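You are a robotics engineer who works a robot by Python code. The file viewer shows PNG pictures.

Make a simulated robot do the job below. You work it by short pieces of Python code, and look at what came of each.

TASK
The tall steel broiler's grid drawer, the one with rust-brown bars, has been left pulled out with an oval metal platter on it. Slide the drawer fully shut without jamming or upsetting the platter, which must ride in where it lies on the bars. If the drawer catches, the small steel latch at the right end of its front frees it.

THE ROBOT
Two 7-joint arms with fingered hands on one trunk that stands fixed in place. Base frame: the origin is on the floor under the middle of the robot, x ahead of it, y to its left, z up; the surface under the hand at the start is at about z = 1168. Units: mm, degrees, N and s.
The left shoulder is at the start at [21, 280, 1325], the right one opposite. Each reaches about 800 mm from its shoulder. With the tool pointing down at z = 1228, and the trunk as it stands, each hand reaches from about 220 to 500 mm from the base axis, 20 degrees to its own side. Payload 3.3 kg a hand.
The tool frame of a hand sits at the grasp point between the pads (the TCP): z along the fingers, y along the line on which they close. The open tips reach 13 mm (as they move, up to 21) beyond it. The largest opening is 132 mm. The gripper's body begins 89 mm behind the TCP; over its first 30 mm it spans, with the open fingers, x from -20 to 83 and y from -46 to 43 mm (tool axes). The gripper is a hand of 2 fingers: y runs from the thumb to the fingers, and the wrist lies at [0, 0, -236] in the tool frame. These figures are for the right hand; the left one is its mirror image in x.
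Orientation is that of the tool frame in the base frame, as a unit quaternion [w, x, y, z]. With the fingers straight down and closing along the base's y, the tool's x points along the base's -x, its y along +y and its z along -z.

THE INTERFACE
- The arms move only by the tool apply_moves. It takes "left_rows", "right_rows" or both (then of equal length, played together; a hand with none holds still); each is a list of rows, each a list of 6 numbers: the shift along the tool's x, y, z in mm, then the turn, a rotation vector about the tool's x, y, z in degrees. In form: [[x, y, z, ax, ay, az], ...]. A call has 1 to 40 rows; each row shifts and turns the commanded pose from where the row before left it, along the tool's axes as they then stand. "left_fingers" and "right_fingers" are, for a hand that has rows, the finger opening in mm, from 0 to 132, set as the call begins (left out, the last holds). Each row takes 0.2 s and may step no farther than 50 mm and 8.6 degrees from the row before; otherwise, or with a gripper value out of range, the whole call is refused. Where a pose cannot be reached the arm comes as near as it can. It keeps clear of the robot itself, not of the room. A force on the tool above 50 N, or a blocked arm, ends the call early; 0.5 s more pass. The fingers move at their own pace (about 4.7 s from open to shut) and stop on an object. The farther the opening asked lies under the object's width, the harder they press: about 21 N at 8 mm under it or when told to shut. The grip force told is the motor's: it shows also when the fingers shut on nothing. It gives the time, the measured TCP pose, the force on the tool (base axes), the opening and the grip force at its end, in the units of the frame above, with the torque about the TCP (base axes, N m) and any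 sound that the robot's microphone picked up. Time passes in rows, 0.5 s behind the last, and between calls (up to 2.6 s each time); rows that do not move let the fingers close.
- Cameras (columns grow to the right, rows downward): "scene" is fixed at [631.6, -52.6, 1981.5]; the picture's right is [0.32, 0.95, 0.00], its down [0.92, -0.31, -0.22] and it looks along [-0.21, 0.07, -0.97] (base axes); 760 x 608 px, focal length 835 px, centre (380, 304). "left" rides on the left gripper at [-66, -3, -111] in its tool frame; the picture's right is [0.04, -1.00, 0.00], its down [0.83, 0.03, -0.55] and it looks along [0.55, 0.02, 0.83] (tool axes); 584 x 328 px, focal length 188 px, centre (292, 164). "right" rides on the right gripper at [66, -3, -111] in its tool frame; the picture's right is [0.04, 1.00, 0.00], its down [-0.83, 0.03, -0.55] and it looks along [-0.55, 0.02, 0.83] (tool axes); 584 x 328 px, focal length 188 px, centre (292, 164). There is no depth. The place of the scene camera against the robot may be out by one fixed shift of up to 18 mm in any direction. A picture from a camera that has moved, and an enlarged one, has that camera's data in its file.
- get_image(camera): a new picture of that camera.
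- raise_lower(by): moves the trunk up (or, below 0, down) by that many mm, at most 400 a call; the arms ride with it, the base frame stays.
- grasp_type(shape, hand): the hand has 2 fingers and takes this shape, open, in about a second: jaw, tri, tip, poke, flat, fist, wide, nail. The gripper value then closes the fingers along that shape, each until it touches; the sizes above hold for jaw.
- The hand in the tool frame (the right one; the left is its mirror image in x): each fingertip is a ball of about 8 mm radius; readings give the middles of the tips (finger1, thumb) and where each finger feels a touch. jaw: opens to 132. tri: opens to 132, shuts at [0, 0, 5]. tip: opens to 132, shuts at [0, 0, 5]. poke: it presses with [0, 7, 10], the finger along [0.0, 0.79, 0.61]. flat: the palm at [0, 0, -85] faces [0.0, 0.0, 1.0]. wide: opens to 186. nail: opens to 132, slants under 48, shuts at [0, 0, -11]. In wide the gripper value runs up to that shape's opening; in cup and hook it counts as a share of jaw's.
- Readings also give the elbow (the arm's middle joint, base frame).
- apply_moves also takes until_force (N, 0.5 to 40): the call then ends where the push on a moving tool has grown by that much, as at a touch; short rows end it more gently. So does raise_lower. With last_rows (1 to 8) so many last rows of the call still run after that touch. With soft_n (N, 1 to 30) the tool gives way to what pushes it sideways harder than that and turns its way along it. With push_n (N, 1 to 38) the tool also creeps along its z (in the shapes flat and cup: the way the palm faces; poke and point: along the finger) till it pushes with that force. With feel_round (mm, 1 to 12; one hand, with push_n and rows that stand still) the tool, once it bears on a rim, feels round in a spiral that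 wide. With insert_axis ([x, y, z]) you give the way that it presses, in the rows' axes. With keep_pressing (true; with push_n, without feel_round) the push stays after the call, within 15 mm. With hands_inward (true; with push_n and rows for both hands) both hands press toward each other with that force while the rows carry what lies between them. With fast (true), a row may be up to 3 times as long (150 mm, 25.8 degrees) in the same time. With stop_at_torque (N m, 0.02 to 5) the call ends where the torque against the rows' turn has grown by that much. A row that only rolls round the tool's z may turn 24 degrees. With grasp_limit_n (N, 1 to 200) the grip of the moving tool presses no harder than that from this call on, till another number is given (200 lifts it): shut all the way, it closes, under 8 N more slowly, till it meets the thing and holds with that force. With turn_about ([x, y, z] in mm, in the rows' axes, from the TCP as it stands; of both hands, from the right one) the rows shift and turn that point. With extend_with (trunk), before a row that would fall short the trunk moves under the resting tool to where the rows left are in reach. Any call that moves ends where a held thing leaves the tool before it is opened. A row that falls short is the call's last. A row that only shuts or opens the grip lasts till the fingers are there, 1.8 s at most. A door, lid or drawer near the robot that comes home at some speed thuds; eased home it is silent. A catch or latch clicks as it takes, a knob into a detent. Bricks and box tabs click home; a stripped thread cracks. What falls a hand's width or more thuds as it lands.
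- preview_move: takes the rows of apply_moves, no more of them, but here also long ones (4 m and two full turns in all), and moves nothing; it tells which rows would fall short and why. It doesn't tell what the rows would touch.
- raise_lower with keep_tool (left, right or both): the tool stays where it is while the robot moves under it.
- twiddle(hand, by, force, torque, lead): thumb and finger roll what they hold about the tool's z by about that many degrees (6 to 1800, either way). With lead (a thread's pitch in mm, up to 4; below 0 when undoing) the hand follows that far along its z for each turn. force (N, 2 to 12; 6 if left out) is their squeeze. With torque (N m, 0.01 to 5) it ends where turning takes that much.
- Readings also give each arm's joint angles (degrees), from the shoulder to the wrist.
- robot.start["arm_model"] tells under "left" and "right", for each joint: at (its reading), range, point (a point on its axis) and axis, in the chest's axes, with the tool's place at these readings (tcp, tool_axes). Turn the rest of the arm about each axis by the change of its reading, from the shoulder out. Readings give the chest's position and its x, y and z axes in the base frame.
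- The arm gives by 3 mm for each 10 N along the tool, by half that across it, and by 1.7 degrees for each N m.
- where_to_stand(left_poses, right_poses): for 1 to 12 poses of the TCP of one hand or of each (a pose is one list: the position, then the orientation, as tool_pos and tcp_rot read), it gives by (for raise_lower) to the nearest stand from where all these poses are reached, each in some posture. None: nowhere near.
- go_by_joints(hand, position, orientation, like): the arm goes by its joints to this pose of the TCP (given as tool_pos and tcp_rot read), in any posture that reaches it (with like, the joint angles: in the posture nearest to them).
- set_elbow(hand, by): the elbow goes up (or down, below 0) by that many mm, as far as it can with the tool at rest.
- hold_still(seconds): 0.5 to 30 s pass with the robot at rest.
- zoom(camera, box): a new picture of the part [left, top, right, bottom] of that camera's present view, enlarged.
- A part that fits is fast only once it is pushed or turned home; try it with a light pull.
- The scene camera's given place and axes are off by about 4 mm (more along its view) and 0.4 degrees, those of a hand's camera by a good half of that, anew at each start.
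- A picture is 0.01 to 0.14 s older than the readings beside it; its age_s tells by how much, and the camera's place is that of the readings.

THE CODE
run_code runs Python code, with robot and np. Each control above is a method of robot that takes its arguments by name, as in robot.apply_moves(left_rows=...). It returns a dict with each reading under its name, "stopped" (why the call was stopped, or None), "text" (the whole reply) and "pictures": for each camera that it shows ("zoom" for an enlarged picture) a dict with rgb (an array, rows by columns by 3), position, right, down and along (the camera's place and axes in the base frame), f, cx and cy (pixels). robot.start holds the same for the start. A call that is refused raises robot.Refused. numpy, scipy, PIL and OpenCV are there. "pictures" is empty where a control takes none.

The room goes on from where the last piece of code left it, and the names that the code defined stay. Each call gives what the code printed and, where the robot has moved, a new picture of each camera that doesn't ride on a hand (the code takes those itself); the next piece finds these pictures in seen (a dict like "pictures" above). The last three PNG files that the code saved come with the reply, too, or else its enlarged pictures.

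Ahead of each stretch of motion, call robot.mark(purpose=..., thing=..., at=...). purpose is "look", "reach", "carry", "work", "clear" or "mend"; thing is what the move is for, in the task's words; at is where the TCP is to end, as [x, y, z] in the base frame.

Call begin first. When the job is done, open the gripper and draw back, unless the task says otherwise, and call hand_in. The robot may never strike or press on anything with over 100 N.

Request:
begin()

```text
The code runs in /workdir/runs/start0.
clock: 0.0
left_tool_pos: [438.1, 176.7, 1289.0]
left_tcp_rot: [-0.001, 0.001, 1.0, 0.0]
left_wrist_force: [-0.6, 0.4, 0.6]
left_torque: [-0.02, 0.02, 0.04]
left_finger_gap: 131.9
left_grip_force: 0.2
left_shape: jaw
left_fingertips: [[-0.5, 72.8, 5.0], [-0.1, -75.2, 4.6]]
left_joint angles: [146.1, -3.7, -145.9, 67.5, -62.3, 72.0, -120.3]
left_elbow: [199.9, 249.8, 1548.2]
right_tool_pos: [386.2, -137.7, 1298.1]
right_tcp_rot: [0.0, 0.0, 1.0, 0.0]
right_wrist_force: [0.8, 0.2, 0.6]
right_torque: [0.01, 0.0, 0.03]
right_finger_gap: 132.0
right_grip_force: 0.1
right_shape: jaw
right_fingertips: [[0.1, 73.9, 5.2], [0.1, -74.3, 4.8]]
right_joint angles: [145.7, 0.1, -122.7, 72.9, -83.9, 61.1, 59.0]
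right_elbow: [197.2, -260.0, 1555.8]
trunk travel left (down, up): [-606.0, 155.0]
chest position: [5.4, 0.8, 1323.7]
chest axes: [[1.0, -0.0002, -0.0081], [0.0002, 1.0, -0.0001], [0.0081, 0.0001, 1.0]]
at 0 s; pictures: scene
```

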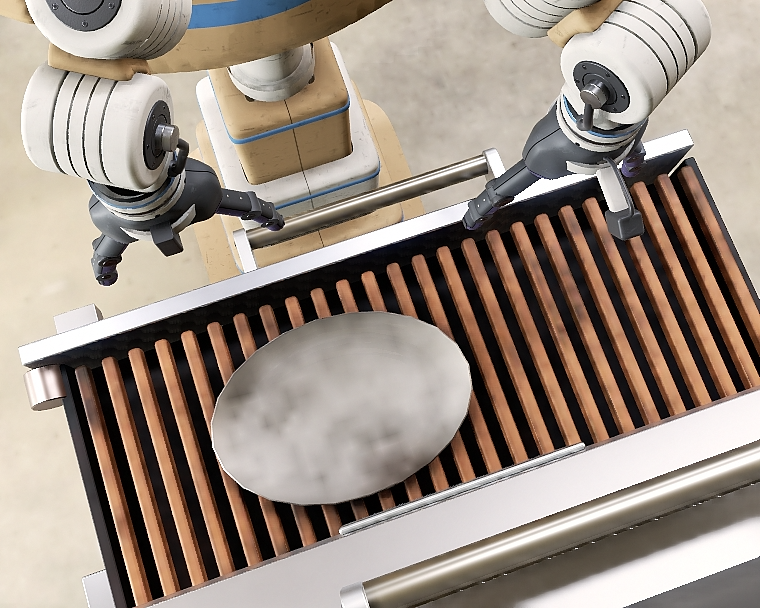

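```python
from PIL import Image
print(robot.start.keys())
P={}
for c in ['scene','left','right']:
    r=robot.get_image(camera=c)
    p=r['pictures'][c];P[c]=p
    print(c,{k:v for k,v in p.items() if k!='rgb'})
    im=Image.fromarray(p['rgb']); im=im.resize((im.width*2,im.height*2),Image.LANCZOS); im.save(c+'.png')
print(robot.start['arm_model'])
```

```text
dict_keys(['stopped', 'text', 'clock', 'left_tool_pos', 'left_tcp_rot', 'left_wrist_force', 'left_torque', 'left_finger_gap', 'left_grip_force', 'left_shape', 'left_fingertips', 'left_joint angles', 'left_elbow', 'right_tool_pos', 'right_tcp_rot', 'right_wrist_force', 'right_torque', 'right_finger_gap', 'right_grip_force', 'right_shape', 'right_fingertips', 'right_joint angles', 'right_elbow', 'trunk travel left (down, up)', 'chest position', 'chest axes', 'pictures', 'arm_model'])
scene {'position': array([ 631.6,  -52.6, 1981.5]), 'right': array([0.3207, 0.9472, 0.    ]), 'down': array([ 0.9232, -0.3126, -0.2235]), 'along': array([-0.2117,  0.0717, -0.9747]), 'f': 835.2, 'cx': 380.0, 'cy': 304.0, 'age_s': 0.025}
left {'position': array([ 502.5,  173.9, 1400.7]), 'right': array([-4.130e-02, -9.991e-01, -8.000e-04]), 'down': array([-0.8328,  0.034 ,  0.5526]), 'along': array([-0.5521,  0.0235, -0.8334]), 'f': 188.2, 'cx': 292.0, 'cy': 164.0, 'age_s': 0.026}
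right {'position': array([ 320.8, -139.6, 1408.3]), 'right': array([-3.980e-02,  9.992e-01,  3.000e-04]), 'down': array([0.833 , 0.0331, 0.5522]), 'along': array([ 0.5517,  0.0222, -0.8337]), 'f': 188.2, 'cx': 292.0, 'cy': 164.0, 'age_s': 0.04}
{'left': {'at': [146.08, -3.66, -145.86, 67.54, -62.25, 72.05, -120.25], 'range': [[-66.0, 170.0], [-23.0, 147.0], [-147.0, 147.0], [2.0, 144.0], [-84.0, 84.0], [-115.0, 115.0], [-172.0, 172.0]], 'point': [[15.2, 214.1, 1.0], [15.2, 280.1, 1.0], [63.5, 274.5, 73.5], [195.4, 245.7, 228.9], [366.9, 142.7, 229.1], [425.3, 176.6, 207.9], [425.9, 176.6, 152.9]], 'axis': [[0.0, -1.0, -0.0001], [-0.8319, 0.0, 0.555], [-0.5538, 0.0639, -0.8302], [0.4962, 0.826, -0.2675], [-0.2564, -0.1549, -0.9541], [-0.5031, 0.8642, -0.0051], [-0.0104, -0.0002, 0.9999]], 'slides': [False, False, False, False, False, False, False], 'tcp': [427.8, 176.7, -28.4], 'tool_axes': [[-0.9999, 0.0008, -0.0104], [0.0008, 1.0, 0.0002], [0.0104, 0.0002, -0.9999]]}, 'right': {'at': [145.66, 0.1, -122.71, 72.9, -83.88, 61.09, 58.95], 'range': [[-66.0, 170.0], [-23.0, 147.0], [-147.0, 147.0], [2.0, 144.0], [-84.0, 84.0], [-115.0, 115.0], [-172.0, 172.0]], 'point': [[15.2, -214.3, 0.9], [15.2, -280.3, 0.9], [64.2, -280.5, 73.2], [191.2, -257.0, 233.4], [320.2, -104.9, 249.4], [373.6, -136.9, 215.8], [374.2, -136.9, 160.8]], 'axis': [[0.0, -1.0, -0.0001], [0.8278, 0.0, -0.5611], [0.5611, -0.0018, 0.8278], [-0.696, 0.5404, 0.4729], [0.4045, -0.2491, 0.88], [0.5158, 0.8567, 0.0054], [0.011, -0.0002, -0.9999]], 'slides': [False, False, False, False, False, False, False], 'tcp': [376.2, -136.9, -20.6], 'tool_axes': [[-0.9999, 0.0001, -0.011], [0.0001, 1.0, -0.0002], [0.011, -0.0002, -0.9999]]}}
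at 0 s; pictures: scene.png, left.png, right.png
```

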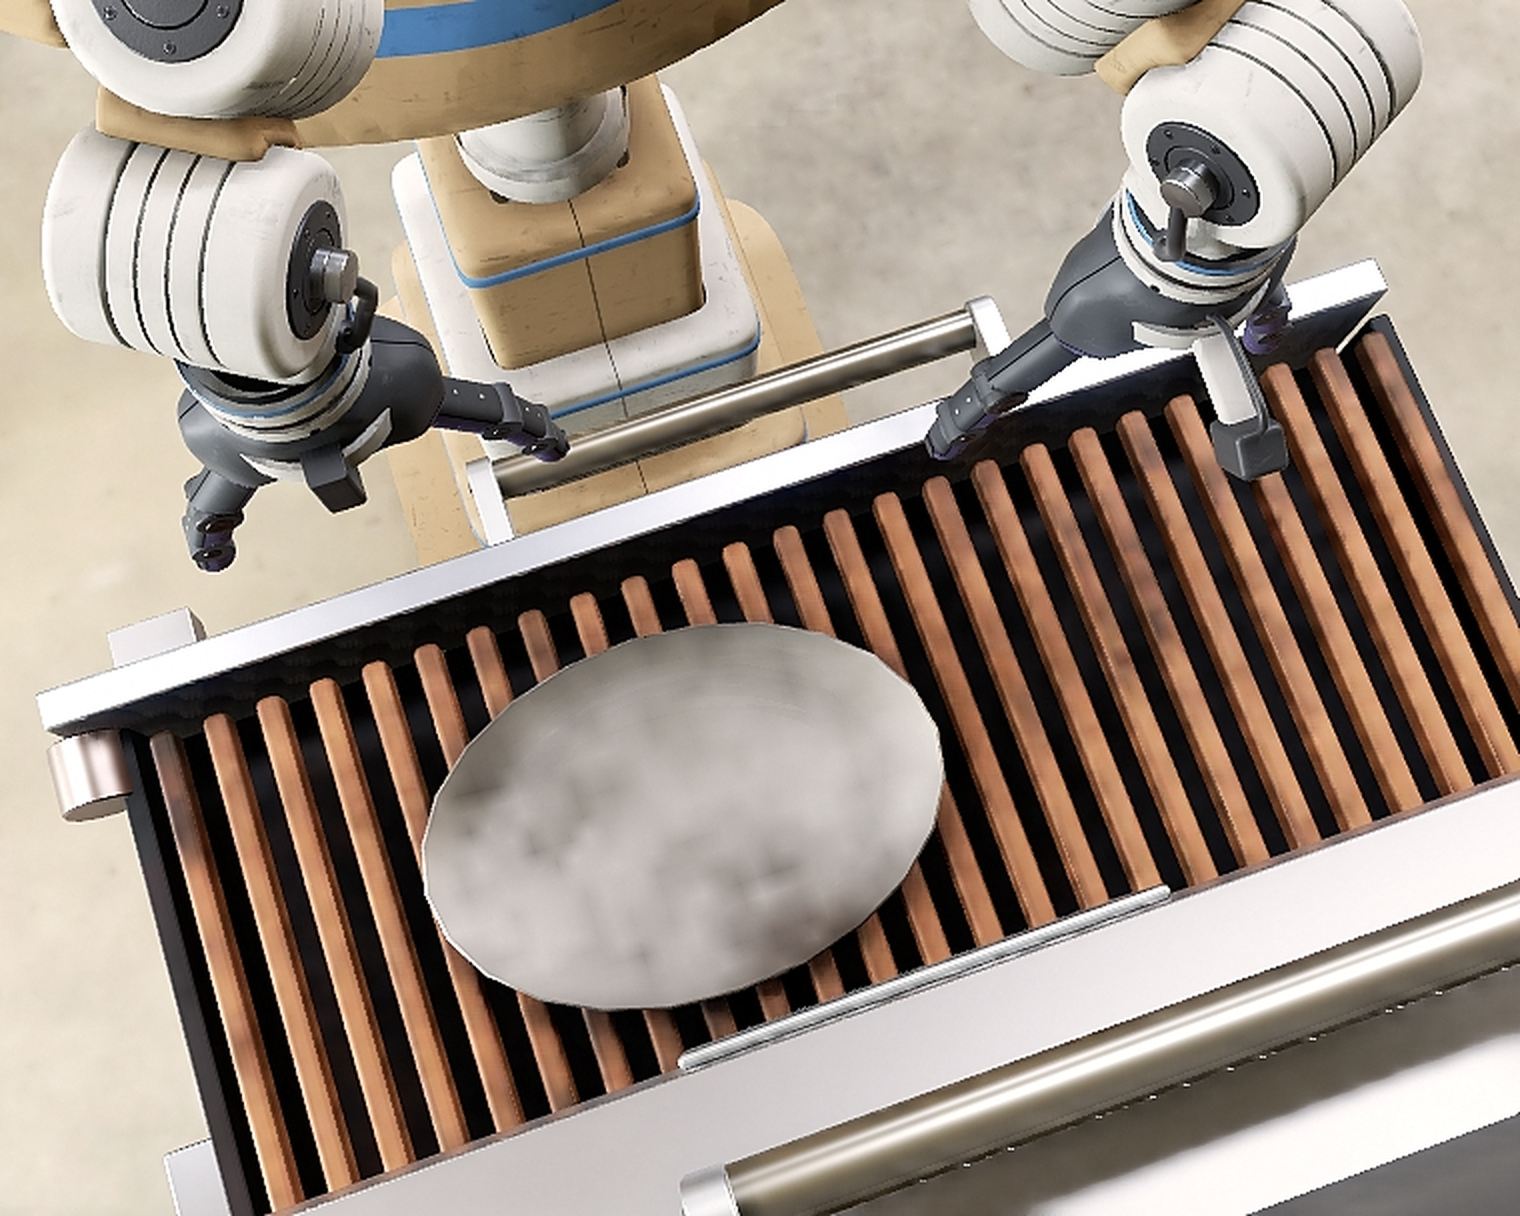

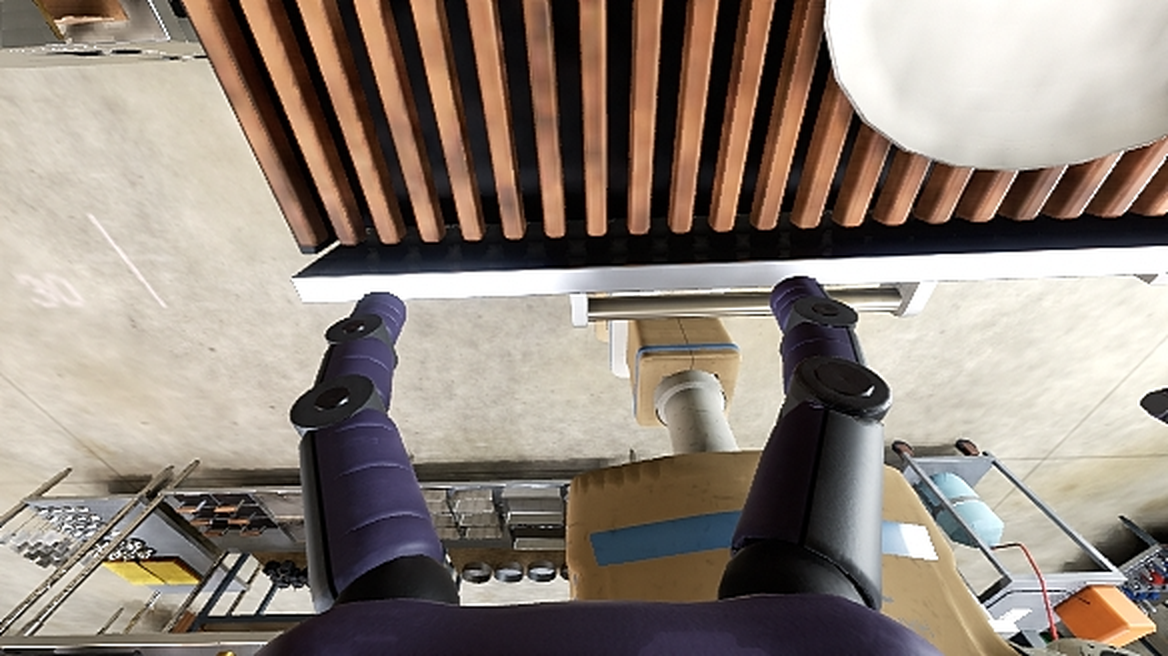

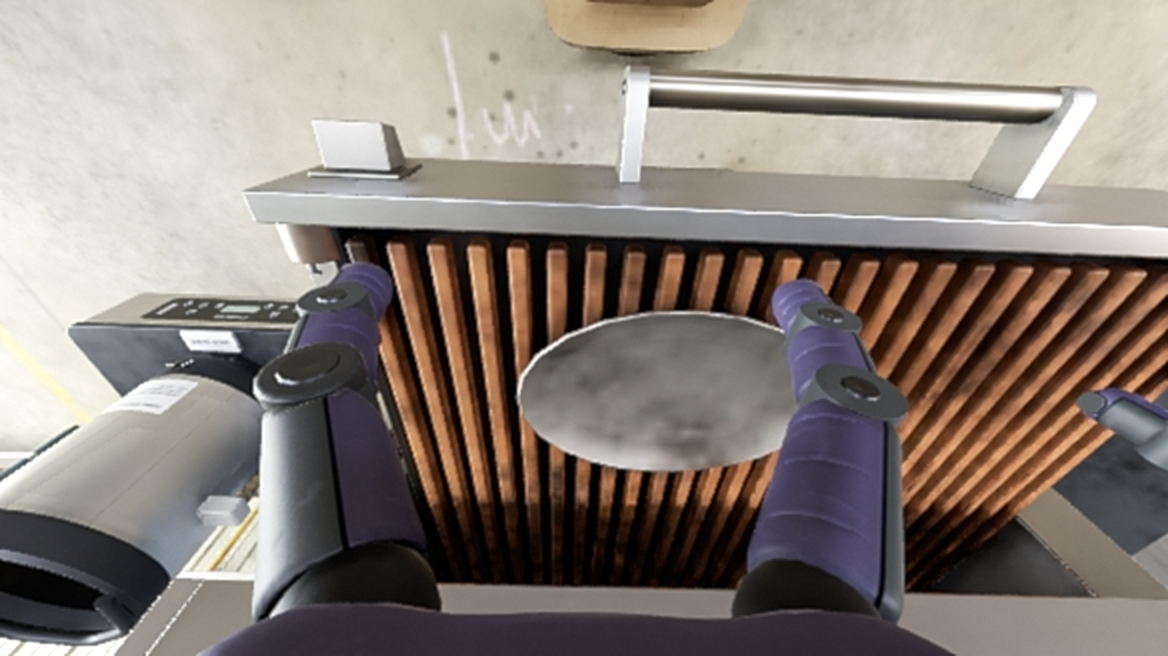

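```python
Z={}
for n,c,b in [('z1','scene',[0,280,160,440]),('z2','right',[110,40,230,150]),('z3','right',[290,15,570,130])]:
    r=robot.zoom(camera=c,box=b);p=r['pictures']['zoom'];Z[n]=p
    print(n,p['rgb'].shape,{k:v for k,v in p.items() if k!='rgb'})
    Image.fromarray(p['rgb']).save(n+'.png')
```

```text
z1 (608, 760, 3) {'position': array([ 631.6,  -52.6, 1981.5]), 'right': array([0.3207, 0.9472, 0.    ]), 'down': array([ 0.9232, -0.3126, -0.2235]), 'along': array([-0.2117,  0.0717, -0.9747]), 'f': 3173.9, 'cx': 1444.0, 'cy': 91.2, 'age_s': 0.025}
z2 (328, 584, 3) {'position': array([ 320.8, -139.6, 1408.3]), 'right': array([-3.980e-02,  9.992e-01,  3.000e-04]), 'down': array([0.833 , 0.0331, 0.5522]), 'along': array([ 0.5517,  0.0222, -0.8337]), 'f': 561.2, 'cx': 655.8, 'cy': 369.7, 'age_s': 0.04}
z3 (328, 584, 3) {'position': array([ 320.8, -139.6, 1408.3]), 'right': array([-3.980e-02,  9.992e-01,  3.000e-04]), 'down': array([0.833 , 0.0331, 0.5522]), 'along': array([ 0.5517,  0.0222, -0.8337]), 'f': 392.5, 'cx': 4.2, 'cy': 342.1, 'age_s': 0.04}
at 0 s; pictures: z1.png, z2.png, z3.png
```

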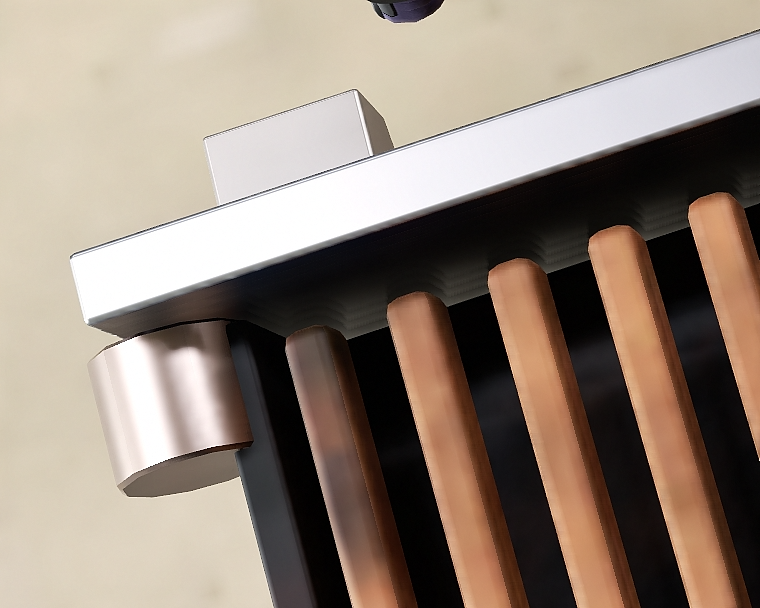

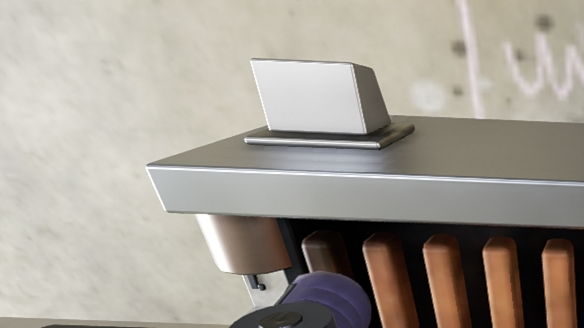

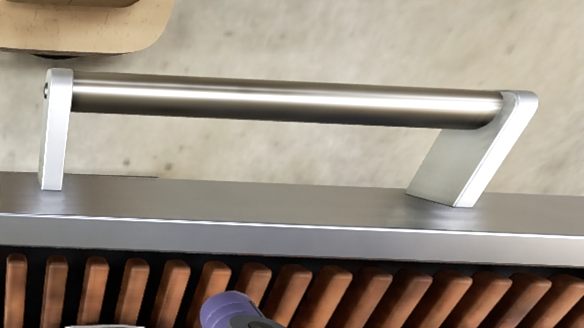

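```python
def ray(p,u,v):
    d=p['along']+p['right']*(u-p['cx'])/p['f']+p['down']*(v-p['cy'])/p['f']
    return np.array(p['position'],float),d/np.linalg.norm(d)
def tri(*rs):
    A=np.zeros((3,3));b=np.zeros(3)
    for o,d in rs:
        M=np.eye(3)-np.outer(d,d);A+=M;b+=M@o
    x=np.linalg.solve(A,b)
    return x.round(1),[round(float(np.linalg.norm(np.cross(x-o,d))),1) for o,d in rs]
def onz(r,z,ax=2):
    o,d=r;return (o+d*(z-o[ax])/d[ax]).round(1)
def proj(p,x):
    v=np.array(x)-p['position'];z=v@p['along']
    return np.array([p['cx']+p['f']*(v@p['right'])/z,p['cy']+p['f']*(v@p['down'])/z])
S=lambda u,v:ray(P['scene'],u/2,v/2)
L=lambda u,v:ray(P['left'],u/2,v/2)
R=lambda u,v:ray(P['right'],u/2,v/2)
z1=lambda u,v:ray(Z['z1'],u,v);z2=lambda u,v:ray(Z['z2'],u,v);z3=lambda u,v:ray(Z['z3'],u,v)
print('panel top front right',tri(z1(70,258),z2(146,165)))
print('panel top back right',tri(z1(85,324),z2(166,211)))
print('panel top front left',tri(S(1375,258),L(302,302)))
print('panel top back left',tri(S(1388,290),L(293,277)))
print('latch top front right',tri(z1(204,138),z2(250,58)))
print('latch top front left',tri(z1(356,89),z2(352,63)))
print('latch bottom front left',tri(z1(385,119),z2(373,68)))
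print('handle right bracket top front',tri(S(477,461),z3(60,72),L(920,314)))
print('handle left bracket top front',tri(S(982,298),z3(527,94),L(579,325)))
print('bar right end',tri(S(497,480),z3(73,93)))
print('bar left end',tri(S(973,329),z3(497,110)))
print('bar1 front',tri(z1(316,330),z2(323,234)),tri(z1(415,297),z2(382,236)))
for nm,uv in [('rb base',(51,190)),('lb base',(463,207)),('lb base bottom',(406,193))]:
    print(nm,onz(z3(*uv),425,0))
```

```text
panel top front right (array([ 384.8, -342.6, 1174.6]), [0.3, 0.3])
panel top back right (array([ 403.1, -342.4, 1175.3]), [0.5, 0.5])
panel top front left (array([ 385.1,  366.8, 1181.8]), [1.1, 1.1])
panel top back left (array([ 402.2,  367.5, 1178.4]), [0.6, 0.6])
latch top front right (array([ 349.6, -316.7, 1127.8]), [0.4, 0.4])
latch top front left (array([ 349.6, -273.3, 1127.4]), [0.9, 0.9])
latch bottom front left (array([ 353.7, -273.4, 1106.7]), [0.6, 0.6])
handle right bracket top front (array([ 318. , -107.9, 1121.9]), [1.0, 3.9, 3.1])
handle left bracket top front (array([ 315.7,  186. , 1116.7]), [1.7, 2.6, 1.8])
bar right end (array([ 326.6,  -98.3, 1109.7]), [3.5, 3.5])
bar left end (array([ 326.7,  175.8, 1114.2]), [4.3, 4.3])
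bar1 front (array([ 418.5, -292.1, 1154.9]), [1.0, 1.0]) (array([ 418.3, -265. , 1155. ]), [1.2, 1.2])
rb base [425.  -79.9 921.3]
lb base [425.  422.7 920.1]
lb base bottom [425.  413.5 849.5]
at 0 s; pictures: none, as the robot has not moved
```

```python
def zm(n,c,b,save=True,k=1):
    r=robot.zoom(camera=c,box=b);p=r['pictures']['zoom'];Z[n]=p
    im=Image.fromarray(p['rgb'])
    if k!=1: im=im.resize((im.width*k,im.height*k),Image.LANCZOS)
    if save: im.save(n+'.png')
    return p
zm('z4','scene',[200,190,330,294]);zm('z5','scene',[430,125,560,229]);zm('z6','left',[270,110,490,200],k=2)
```

```text
at 0 s; pictures: z4.png, z5.png, z6.png
```

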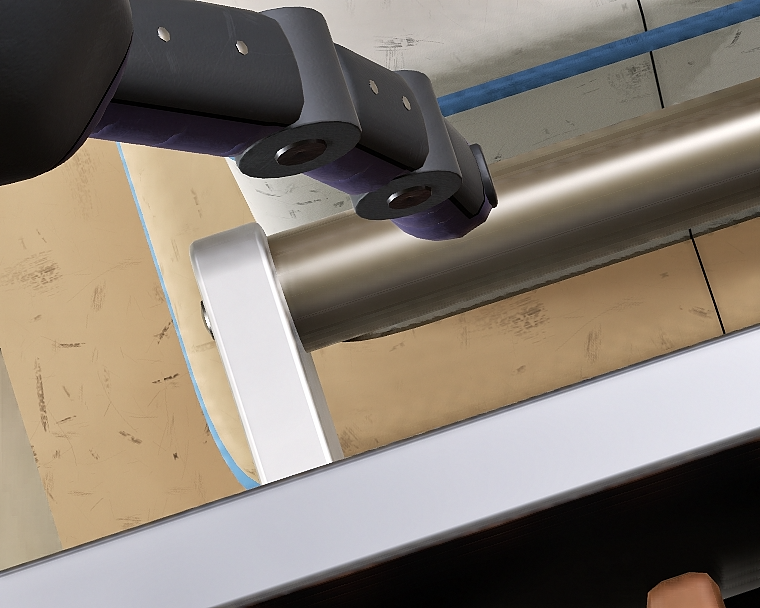

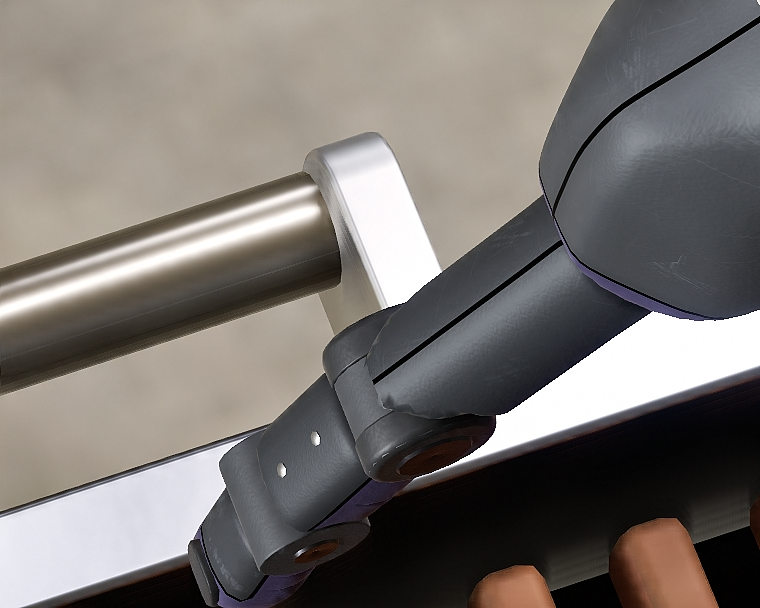

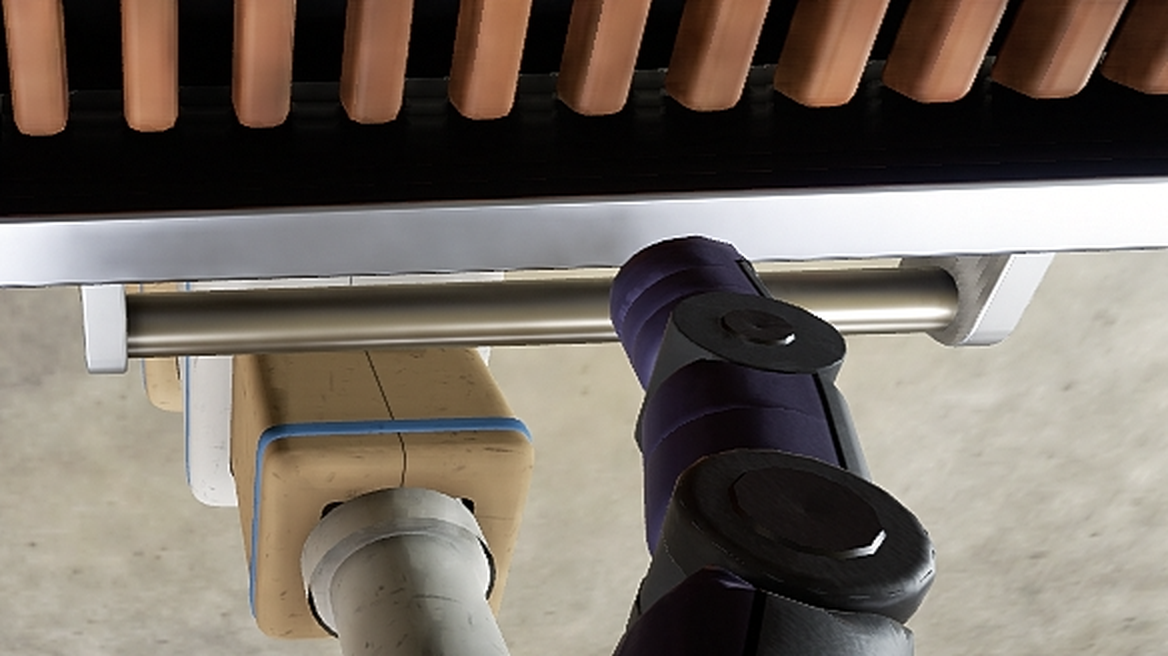

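```python
zm('z7','right',[400,200,584,328],k=2);zm('z8','right',[200,140,440,310],k=2);zm('z9','scene',[20,400,420,608])
```

```text
at 0 s; pictures: z7.png, z8.png, z9.png
```

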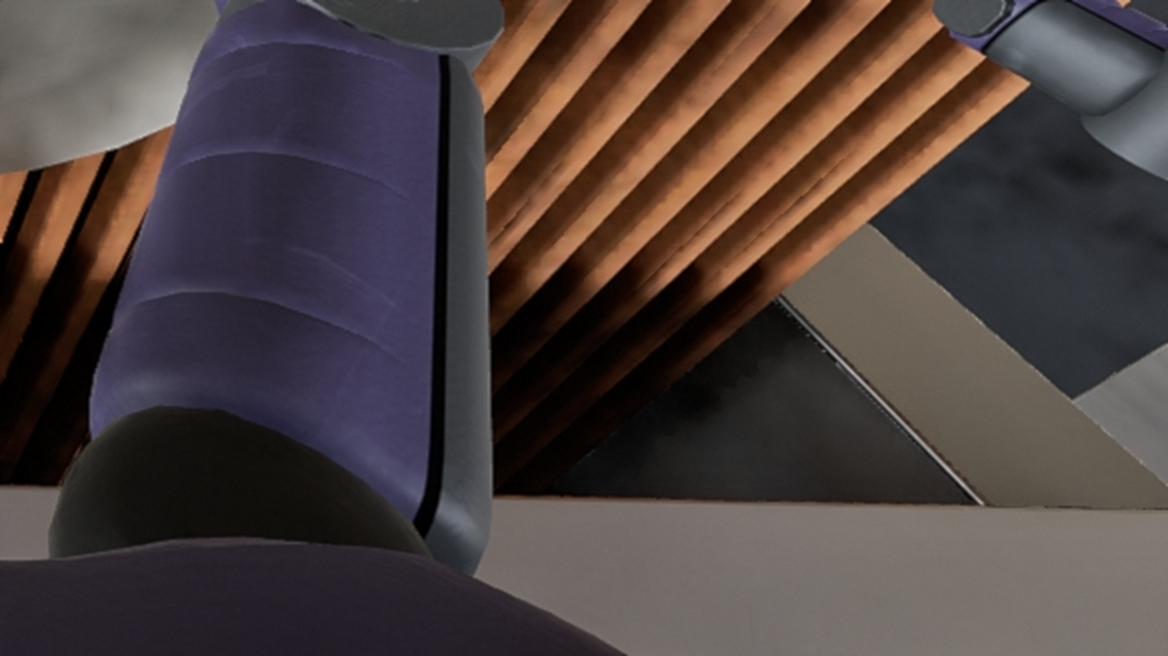

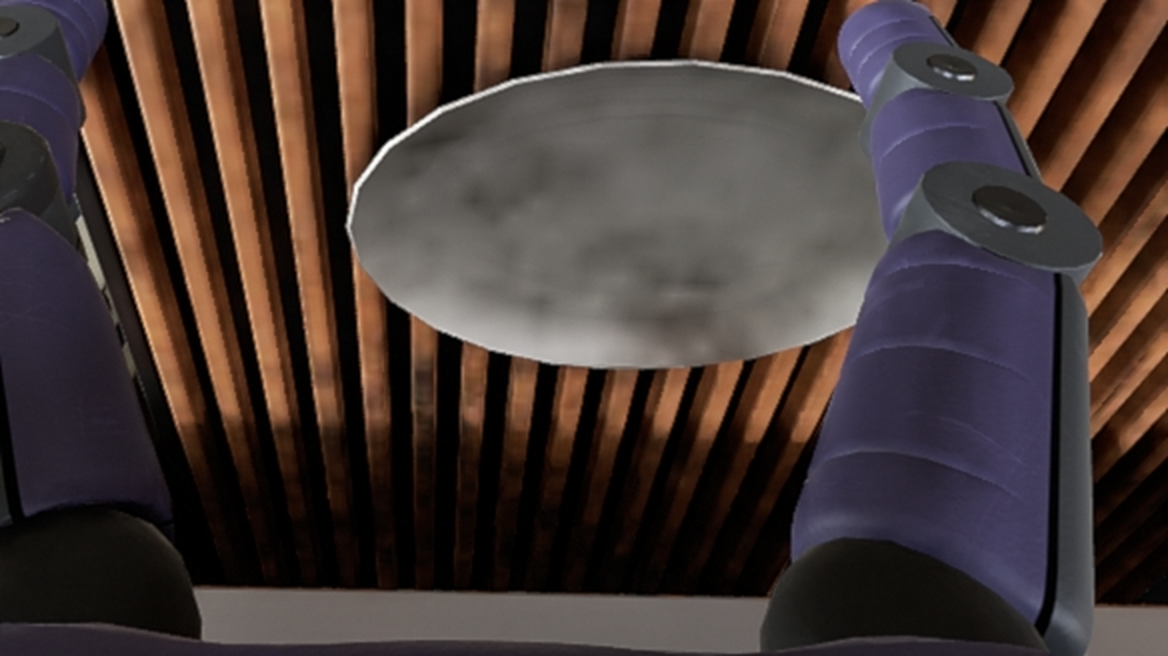

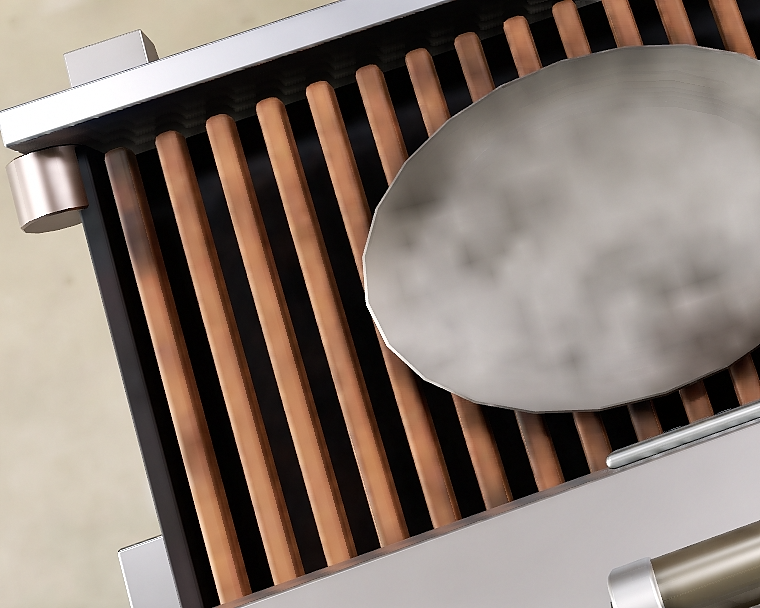

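```python
def Zr(n,k=1): return lambda u,v:ray(Z[n],u/k,v/k)
z4=Zr('z4');z5=Zr('z5');z6=Zr('z6',2);z7=Zr('z7',2);z8=Zr('z8',2);z9=Zr('z9')
def tri2(*rs):  # line along y
    A=[];b=[]
    for o,d in rs:
        n=np.array([d[2],-d[0]]);n/=np.linalg.norm(n);A.append(n);b.append(n@o[[0,2]])
    A=np.array(A);b=np.array(b);x=np.linalg.lstsq(A,b,rcond=None)[0]
    return x.round(1),(A@x-b).round(1)
print('bar left',tri2(z5(310,230),z3(480,109)),tri2(z5(310,230),z3(480,109),z6(140,326)),tri2(z3(480,109),z6(140,326)))
print('bar right',tri2(z4(300,290),z3(80,92)),tri2(z4(300,290),z3(80,92),z6(920,300)),tri2(z3(80,92),z6(920,300)))
print('bar edges',onz(z5(303,172),1110),onz(z5(340,283),1110),onz(z3(80,73),1110),onz(z3(80,112),1110))
print('panel top front',tri2(z3(460,233),z6(300,278)),tri2(z3(50,215),z6(1000,253)))
print('panel top back',tri2(z3(460,262),z6(300,208)),tri2(z3(50,245),z6(1000,183)))
print('mouth top',tri2(S(640,1083),R(600,586)))
print('jamb right',tri(S(165,1155),R(300,330)))
for z in [1100,1150,1200,1300]: print(z,onz(z9(119,551),z))
print('left jamb rays',[ (onz(z7(*uv),660,0)) for uv in [(780,298),(985,505),(870,225),(1165,484)]])
print('platter near',tri2(S(630,640),z8(660,62)),'far',tri2(S(740,993),z8(620,368)))
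for uv in [(430,895),(937,735)]: print(onz(S(*uv),1178))
print('thin rod',onz(S(680,1065),1450),onz(S(1170,890),1450))
for z in [1500,1600,1700]: print('upper bar',onz(S(730,1165),z),onz(S(1519,880),z),onz(S(1519,965),z))
print('edge dir',onz(S(36,693),1176),onz(S(1375,258),1176), 'bar dir',onz(S(217,720),1157),onz(S(343,1180),1157),onz(S(1275,370),1157),onz(S(1460,785),1157))
```

```text
bar left (array([ 323.2, 1096. ]), array([0., 0.])) (array([ 323.4, 1098.5]), array([ 0.6, -0.2, -0.4])) (array([ 323.1, 1098.8]), array([0., 0.]))
bar right (array([ 324.3, 1096. ]), array([-0., -0.])) (array([ 324.7, 1100.9]), array([ 1.2, -0.5, -0.8])) (array([ 324.2, 1101.6]), array([-0., -0.]))
bar edges [ 316.5  174.1 1110. ] [ 339.9  173.  1110. ] [ 314.1  -92.2 1110. ] [ 335.1  -89.1 1110. ]
panel top front (array([ 384. , 1180.7]), array([ 0., -0.])) (array([ 383.4, 1179.8]), array([0., 0.]))
panel top back (array([ 402.1, 1179.1]), array([-0., -0.])) (array([ 401.5, 1178.7]), array([-0.,  0.]))
mouth top (array([ 650.5, 1274.4]), array([0., 0.]))
jamb right (array([ 588. , -414.5, 1049.8]), [39.6, 39.6])
1100 [ 612.2 -362.2 1100. ]
1150 [ 613.3 -344.6 1150. ]
1200 [ 614.4 -327.1 1200. ]
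1300 [ 616.6 -292.  1300. ]
left jamb rays [array([ 660. ,  296.9, 1203.5]), array([ 660. ,  297. , 1272.2]), array([ 660. ,  366.9, 1170.9]), array([ 660. ,  366.5, 1265.1])]
platter near (array([ 453.3, 1184.2]), array([0., 0.])) far (array([ 629.5, 1184.2]), array([-0., -0.]))
[ 539.3 -186.7 1178. ]
[ 544.5   67.6 1178. ]
thin rod [ 644.7  -83.  1450. ] [ 643.6   79.4 1450. ]
upper bar [ 673.1  -75.3 1500. ] [ 671.8  162.3 1500. ] [ 693.4  152.4 1500. ]
upper bar [ 664.5  -70.6 1600. ] [ 663.4  117.6 1600. ] [ 680.6  109.8 1600. ]
upper bar [ 655.8  -65.9 1700. ] [ 655.1   73.  1700. ] [ 667.8   67.2 1700. ]
edge dir [ 383.5 -342.4 1176. ] [ 382.4  369.2 1176. ] bar dir [ 420.  -266.8 1157. ] [ 650.7 -265.8 1157. ] [ 417.9  304.4 1157. ] [ 648.5  307.1 1157. ]
at 0 s; pictures: none, as the robot has not moved
```

```python
from scipy.spatial.transform import Rotation as Ro, Slerp
def q2R(q): return Ro.from_quat([q[1],q[2],q[3],q[0]]).as_matrix()
def R2q(M):
    q=Ro.from_matrix(M).as_quat();return [float(q[3]),float(q[0]),float(q[1]),float(q[2])]
def rows_from(poses):
    out=[]
    for (p0,R0),(p1,R1) in zip(poses[:-1],poses[1:]):
        out.append([float(v) for v in np.r_[R0.T@(np.array(p1)-p0),np.degrees(Ro.from_matrix(R0.T@R1).as_rotvec())]])
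    return out
def gripR(th,s):
    t=np.radians(th);z=np.array([np.sin(t),0,-np.cos(t)]);y=s*np.array([np.cos(t),0,np.sin(t)]);return np.c_[np.cross(y,z),y,z]
st=robot.start
pL=np.array(st['left_tool_pos']);RL=q2R(st['left_tcp_rot'])
pR=np.array(st['right_tool_pos']);RR=q2R(st['right_tcp_rot'])
for z in [1200,1300,1400]: print(onz(S(560,100),z))
for th in [15,25,35,45]:
  for s in [-1,1]:
    G=gripR(th,s);g=np.array([324,60,1099.])
    poses=[(pL,RL),(g-G[:,2]*90,G),(g,G),(g+[130,0,0],G),(g+[265,0,0],G)]
    r=robot.preview_move(left_rows=rows_from(poses))
    print(th,s,r['text'])
```

```text
[ 174.1   -6.6 1200. ]
[ 232.6  -12.5 1300. ]
[ 291.2  -18.4 1400. ]
15 -1 left hand would fall short: row 4 (row 4: the arm would meet the robot's body; short by 48.0 mm and 0.0 degrees; another posture of the arm reaches the last pose; with extend_with the robot looks for a place from which the rows are in reach)
left fingertips at the last pose, as now bent (base frame): [[517.0, 60.0, 1077.0], [661.0, 60.0, 1116.0]]
15 1 left hand would fall short: row 4 (row 4: the arm would meet the robot's body; short by 103.0 mm and 0.0 degrees; no clear posture reaches the last pose from here; it does with the tool turned by [0.0, -15.0, 0.0] degrees about the base axes; with extend_with the robot looks for a place from which the rows are in reach)
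left fingertips at the last pose, as now bent (base frame): [[660.0, 60.0, 1116.0], [516.0, 60.0, 1077.0]]
25 -1 left hand would fall short: row 2 (row 2: the arm would meet the robot's body; short by 79.0 mm and 0.0 degrees; another posture of the arm reaches the last pose; with extend_with the robot looks for a place from which the rows are in reach)
left fingertips at the last pose, as now bent (base frame): [[523.0, 60.0, 1065.0], [658.0, 60.0, 1128.0]]
25 1 left hand would fall short: row 2, 4 (row 2: the arm would meet the robot's body; short by 81.0 mm and 0.0 degrees; the last pose is in reach with the trunk moved by 50.0 mm; with extend_with the robot looks for a place from which the rows are in reach)
left fingertips at the last pose, as now bent (base frame): [[657.0, 60.0, 1128.0], [522.0, 60.0, 1065.0]]
35 -1 left hand would fall short: row 1, 2, 3 (row 1: the arm would meet the robot's body; short by 35.0 mm and 14.0 degrees; another posture of the arm reaches the last pose; with extend_with the robot looks for a place from which the rows are in reach)
left fingertips at the last pose, as now bent (base frame): [[530.0, 60.0, 1054.0], [652.0, 60.0, 1140.0]]
35 1 left hand would fall short: row 1, 2, 3, 4 (row 1: the arm would meet the robot's body; short by 40.0 mm and 16.0 degrees; another posture of the arm reaches the last pose; with extend_with the robot looks for a place from which the rows are in reach)
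left fingertips at the last pose, as now bent (base frame): [[651.0, 60.0, 1140.0], [529.0, 60.0, 1054.0]]
45 -1 left hand would fall short: row 1, 2, 3, 4 (row 1: the arm would meet the robot's body; short by 68.0 mm and 27.0 degrees; another posture of the arm reaches the last pose; with extend_with the robot looks for a place from which the rows are in reach)
left fingertips at the last pose, as now bent (base frame): [[539.0, 60.0, 1045.0], [644.0, 60.0, 1151.0]]
45 1 left hand would fall short: row 1, 2, 3, 4 (row 1: the arm would meet the robot's body; short by 76.0 mm and 30.0 degrees; another posture of the arm reaches the last pose; with extend_with the robot looks for a place from which the rows are in reach)
left fingertips at the last pose, as now bent (base frame): [[643.0, 60.0, 1150.0], [538.0, 60.0, 1044.0]]
at 0 s; pictures: scene
```

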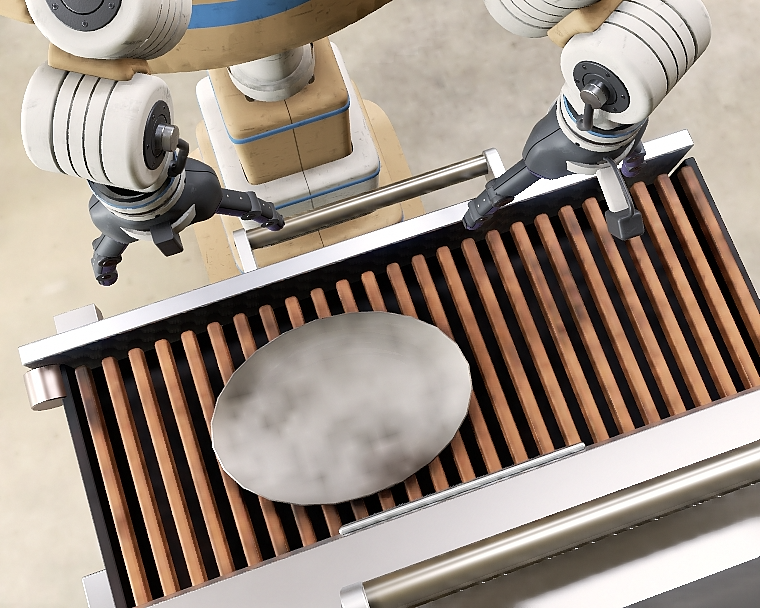

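```python
def gripR2(th,lean,s=-1):
    G=gripR(th,s); ax=np.array([np.cos(np.radians(th)),0,np.sin(np.radians(th))])
    return Ro.from_rotvec(-ax*np.radians(lean)).as_matrix()@G   # lean>0: wrist toward +y
for y in [60,100,130]:
 for th in [15,22,30,40]:
  for lean in [0,15,30]:
    G=gripR2(th,lean);g=np.array([324,y,1099.])
    poses=[(pL,RL),(g+[-10,0,110],G),(g,G),(g+[130,0,0],G),(g+[265,0,0],G)]
    r=robot.preview_move(left_rows=rows_from(poses))
    print(y,th,lean,G[:,2].round(2),r['text'].split('\n')[0][:170])
```

```text
60 15 0 [ 0.26  0.   -0.97] left hand would fall short: row 4 (row 4: the arm would meet the robot's body; short by 43.0 mm and 0.0 degrees; another posture of the arm reaches the last pose; with ex
60 15 15 [ 0.25 -0.26 -0.93] every row is in reach
60 15 30 [ 0.22 -0.5  -0.84] every row is in reach
60 22 0 [ 0.37  0.   -0.93] left hand would fall short: row 4 (row 4: the arm would meet the robot's body; short by 11.0 mm and 0.0 degrees; another posture of the arm reaches the last pose; with ex
60 22 15 [ 0.36 -0.26 -0.9 ] every row is in reach
60 22 30 [ 0.32 -0.5  -0.8 ] every row is in reach
60 30 0 [ 0.5   0.   -0.87] left hand would fall short: row 2 (row 2: the arm would meet the robot's body; short by 77.0 mm and 0.0 degrees; another posture of the arm reaches the last pose; with ex
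60 30 15 [ 0.48 -0.26 -0.84] every row is in reach
60 30 30 [ 0.43 -0.5  -0.75] left hand would fall short: row 1, 2 (row 1: joint 4 at its end (1 is at the shoulder); short by 5.0 mm and 2.0 degrees; another posture of the arm reaches the last pose;
60 40 0 [ 0.64  0.   -0.77] left hand would fall short: row 1, 2, 3, 4 (row 1: the arm would meet the robot's body; short by 12.0 mm and 6.0 degrees; another posture of the arm reaches the last pose
60 40 15 [ 0.62 -0.26 -0.74] left hand would fall short: row 1, 2, 3 (row 1: joint 4 at its end (1 is at the shoulder); short by 13.0 mm and 7.0 degrees; another posture of the arm reaches the last p
60 40 30 [ 0.56 -0.5  -0.66] left hand would fall short: row 1, 2 (row 1: joint 4 at its end (1 is at the shoulder); short by 27.0 mm and 13.0 degrees; another posture of the arm reaches the last pos
100 15 0 [ 0.26  0.   -0.97] left hand would fall short: row 4 (row 4: joint 3 at its end (1 is at the shoulder); short by 7.0 mm and 0.0 degrees; another posture of the arm reaches the last pose; wi
100 15 15 [ 0.25 -0.26 -0.93] every row is in reach
100 15 30 [ 0.22 -0.5  -0.84] every row is in reach
100 22 0 [ 0.37  0.   -0.93] every row is in reach
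100 22 15 [ 0.36 -0.26 -0.9 ] every row is in reach
100 22 30 [ 0.32 -0.5  -0.8 ] every row is in reach
100 30 0 [ 0.5   0.   -0.87] left hand would fall short: row 2 (row 2: the arm would meet the robot's body; short by 71.0 mm and 0.0 degrees; another posture of the arm reaches the last pose; with ex
100 30 15 [ 0.48 -0.26 -0.84] left hand would fall short: row 2 (row 2: joint 1, 4 at its end (1 is at the shoulder); short by 93.0 mm and 1.0 degrees; another posture of the arm reaches the last pose
100 30 30 [ 0.43 -0.5  -0.75] left hand would fall short: row 1, 2 (row 1: joint 4 at its end (1 is at the shoulder); short by 13.0 mm and 7.0 degrees; another posture of the arm reaches the last pose
100 40 0 [ 0.64  0.   -0.77] left hand would fall short: row 1, 2, 3, 4 (row 1: the arm would meet the robot's body; short by 9.0 mm and 5.0 degrees; another posture of the arm reaches the last pose;
100 40 15 [ 0.62 -0.26 -0.74] left hand would fall short: row 1, 2, 3 (row 1: joint 4 at its end (1 is at the shoulder); short by 27.0 mm and 15.0 degrees; another posture of the arm reaches the last 
100 40 30 [ 0.56 -0.5  -0.66] left hand would fall short: row 1, 2, 3 (row 1: joint 4 at its end (1 is at the shoulder); short by 29.0 mm and 16.0 degrees; another posture of the arm reaches the last 
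130 15 0 [ 0.26  0.   -0.97] every row is in reach
130 15 15 [ 0.25 -0.26 -0.93] every row is in reach
130 15 30 [ 0.22 -0.5  -0.84] every row is in reach
130 22 0 [ 0.37  0.   -0.93] every row is in reach
130 22 15 [ 0.36 -0.26 -0.9 ] every row is in reach
130 22 30 [ 0.32 -0.5  -0.8 ] left hand would fall short: row 2 (row 2: joint 3, 4 at its end (1 is at the shoulder); short by 86.0 mm and 0.0 degrees; another posture of the arm reaches the last pose
130 30 0 [ 0.5   0.   -0.87] left hand would fall short: row 2 (row 2: the arm would meet the robot's body; short by 68.0 mm and 0.0 degrees; another posture of the arm reaches the last pose; with ex
130 30 15 [ 0.48 -0.26 -0.84] left hand would fall short: row 1, 2 (row 1: joint 4 at its end (1 is at the shoulder); short by 11.0 mm and 7.0 degrees; another posture of the arm reaches the last pose
130 30 30 [ 0.43 -0.5  -0.75] left hand would fall short: row 1, 2 (row 1: joint 4 at its end (1 is at the shoulder); short by 14.0 mm and 8.0 degrees; another posture of the arm reaches the last pose
130 40 0 [ 0.64  0.   -0.77] left hand would fall short: row 1, 2, 3 (row 1: joint 4 at its end (1 is at the shoulder); short by 21.0 mm and 13.0 degrees; another posture of the arm reaches the last 
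130 40 15 [ 0.62 -0.26 -0.74] left hand would fall short: row 1, 2, 3 (row 1: joint 4 at its end (1 is at the shoulder); short by 30.0 mm and 17.0 degrees; another posture of the arm reaches the last 
130 40 30 [ 0.56 -0.5  -0.66] left hand would fall short: row 1, 2, 3 (row 1: joint 3, 4 at its end (1 is at the shoulder); short by 28.0 mm and 16.0 degrees; another posture of the arm reaches the la
at 0 s; pictures: scene
```

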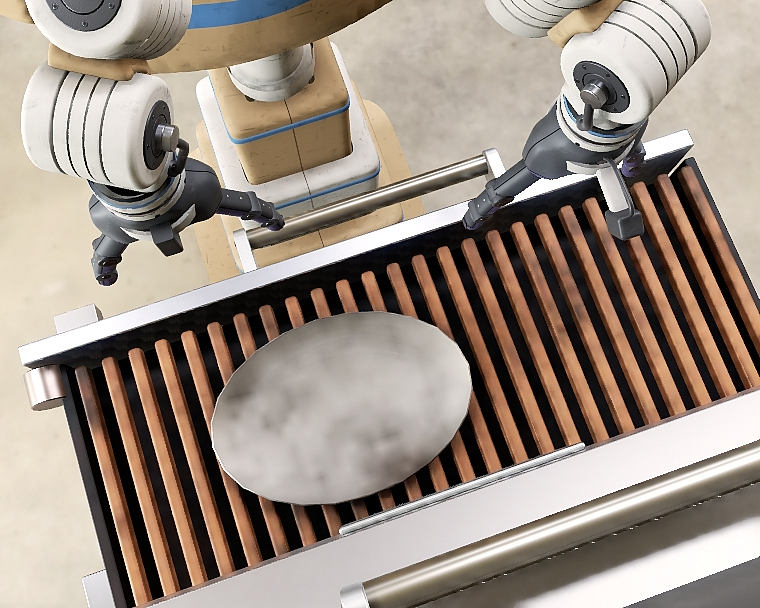

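```python
G=gripR2(22,15);bar=np.array([324,60,1099.]);g=bar+G[:,2]*4
pre=g+np.array([-17,12,58.])
def ease(t): return t*t*(3-2*t)
def bez(pts,t):
    pts=[np.array(p,float) for p in pts]
    while len(pts)>1: pts=[a*(1-t)+b*t for a,b in zip(pts[:-1],pts[1:])]
    return pts[0]
def path(pts,R0,R1,n):
    sl=Slerp([0,1],Ro.from_matrix([R0,R1]))
    return [(bez(pts,ease(i/n)),sl(ease(i/n)).as_matrix()) for i in range(n+1)]
poses=path([pL,[310,95,1285],pre],RL,G,18)
rows=rows_from(poses)
print(np.linalg.norm(np.array(rows)[:,:3],axis=1).max(),np.linalg.norm(np.array(rows)[:,3:],axis=1).max())
for p,M in poses[8:]: print(p.round(0),(p+M@[0,-60,13]).round(0))
pv=robot.preview_move(left_rows=rows_from(poses+[(g,G),(g+[130,0,0],G),(g+[270,0,0],G)]))['text'];print(pv)
if pv.startswith('every'):
    robot.mark(purpose='reach',thing="grid drawer's handle",at=[float(v) for v in g])
    r=robot.apply_moves(left_rows=rows,left_fingers=56);print(r['text'])
    cmdL=poses[-1]
def shot(c,k=2):
    p=robot.get_image(camera=c)['pictures'][c]
    im=Image.fromarray(p['rgb']);im.resize((im.width*k,im.height*k),Image.LANCZOS).save(c+'.png');return p
pl1=shot('left');pr1=shot('right')
print(proj(pl1,bar)*2,proj(pl1,[324,-90,1099])*2,proj(pl1,[324,170,1099])*2)
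```

```text
18.297764314401544 7.496443310470487
[ 353.  119. 1263.] [ 389.   69. 1263.]
[ 342.  109. 1253.] [ 383.   64. 1255.]
[ 332.  101. 1241.] [ 379.   61. 1245.]
[ 324.   94. 1227.] [ 375.   60. 1233.]
[ 318.   87. 1213.] [ 372.   60. 1220.]
[ 314.   82. 1199.] [ 371.   61. 1207.]
[ 311.   78. 1185.] [ 370.   63. 1194.]
[ 309.   75. 1172.] [ 369.   64. 1182.]
[ 309.   73. 1162.] [ 369.   66. 1173.]
[ 308.   71. 1156.] [ 369.   67. 1167.]
[ 308.   71. 1153.] [ 369.   68. 1164.]
every row is in reach
left fingertips at the last pose, as now bent (base frame): [[527.0, 58.0, 1065.0], [665.0, 58.0, 1121.0]]
clock: 4.8
left_tool_pos: [305.7, 71.0, 1154.5]
left_tcp_rot: [0.044, -0.671, 0.706, -0.222]
left_wrist_force: [-0.8, 0.4, 0.0]
left_torque: [0.02, -0.01, -0.03]
left_finger_gap: 55.3
left_grip_force: 0.1
left_shape: jaw
left_fingertips: [[-0.5, 35.8, 5.2], [0.0, -36.7, 4.8]]
left_joint angles: [128.2, 14.7, -97.0, 139.1, -64.2, -0.7, 35.2]
left_elbow: [252.7, 325.9, 1501.4]
right_tool_pos: [385.8, -137.6, 1298.3]
right_tcp_rot: [-0.001, 0.0, 1.0, 0.0]
right_wrist_force: [-0.1, 0.0, -0.6]
right_torque: [-0.02, 0.02, -0.03]
right_finger_gap: 132.0
right_grip_force: 0.1
right_shape: jaw
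right_fingertips: [[0.1, 73.9, 5.2], [0.1, -74.3, 4.8]]
right_joint angles: [145.6, 0.1, -122.7, 72.9, -83.9, 61.1, 58.9]
right_elbow: [197.2, -260.0, 1555.8]
left joints allow a turn about the tool's z of: [200.0, -130.0]
trunk travel left (down, up): [-606.0, 155.0]
chest position: [5.4, 0.5, 1325.1]
chest axes: [[1.0, 0.0, -0.0077], [0.0, 1.0, -0.0002], [0.0077, 0.0002, 1.0]]
[573.37233744 238.53697366] [585.22685114 404.10685708] [ 546.39768614 -138.21318095]
at 5 s; pictures: scene, left.png, right.png
```

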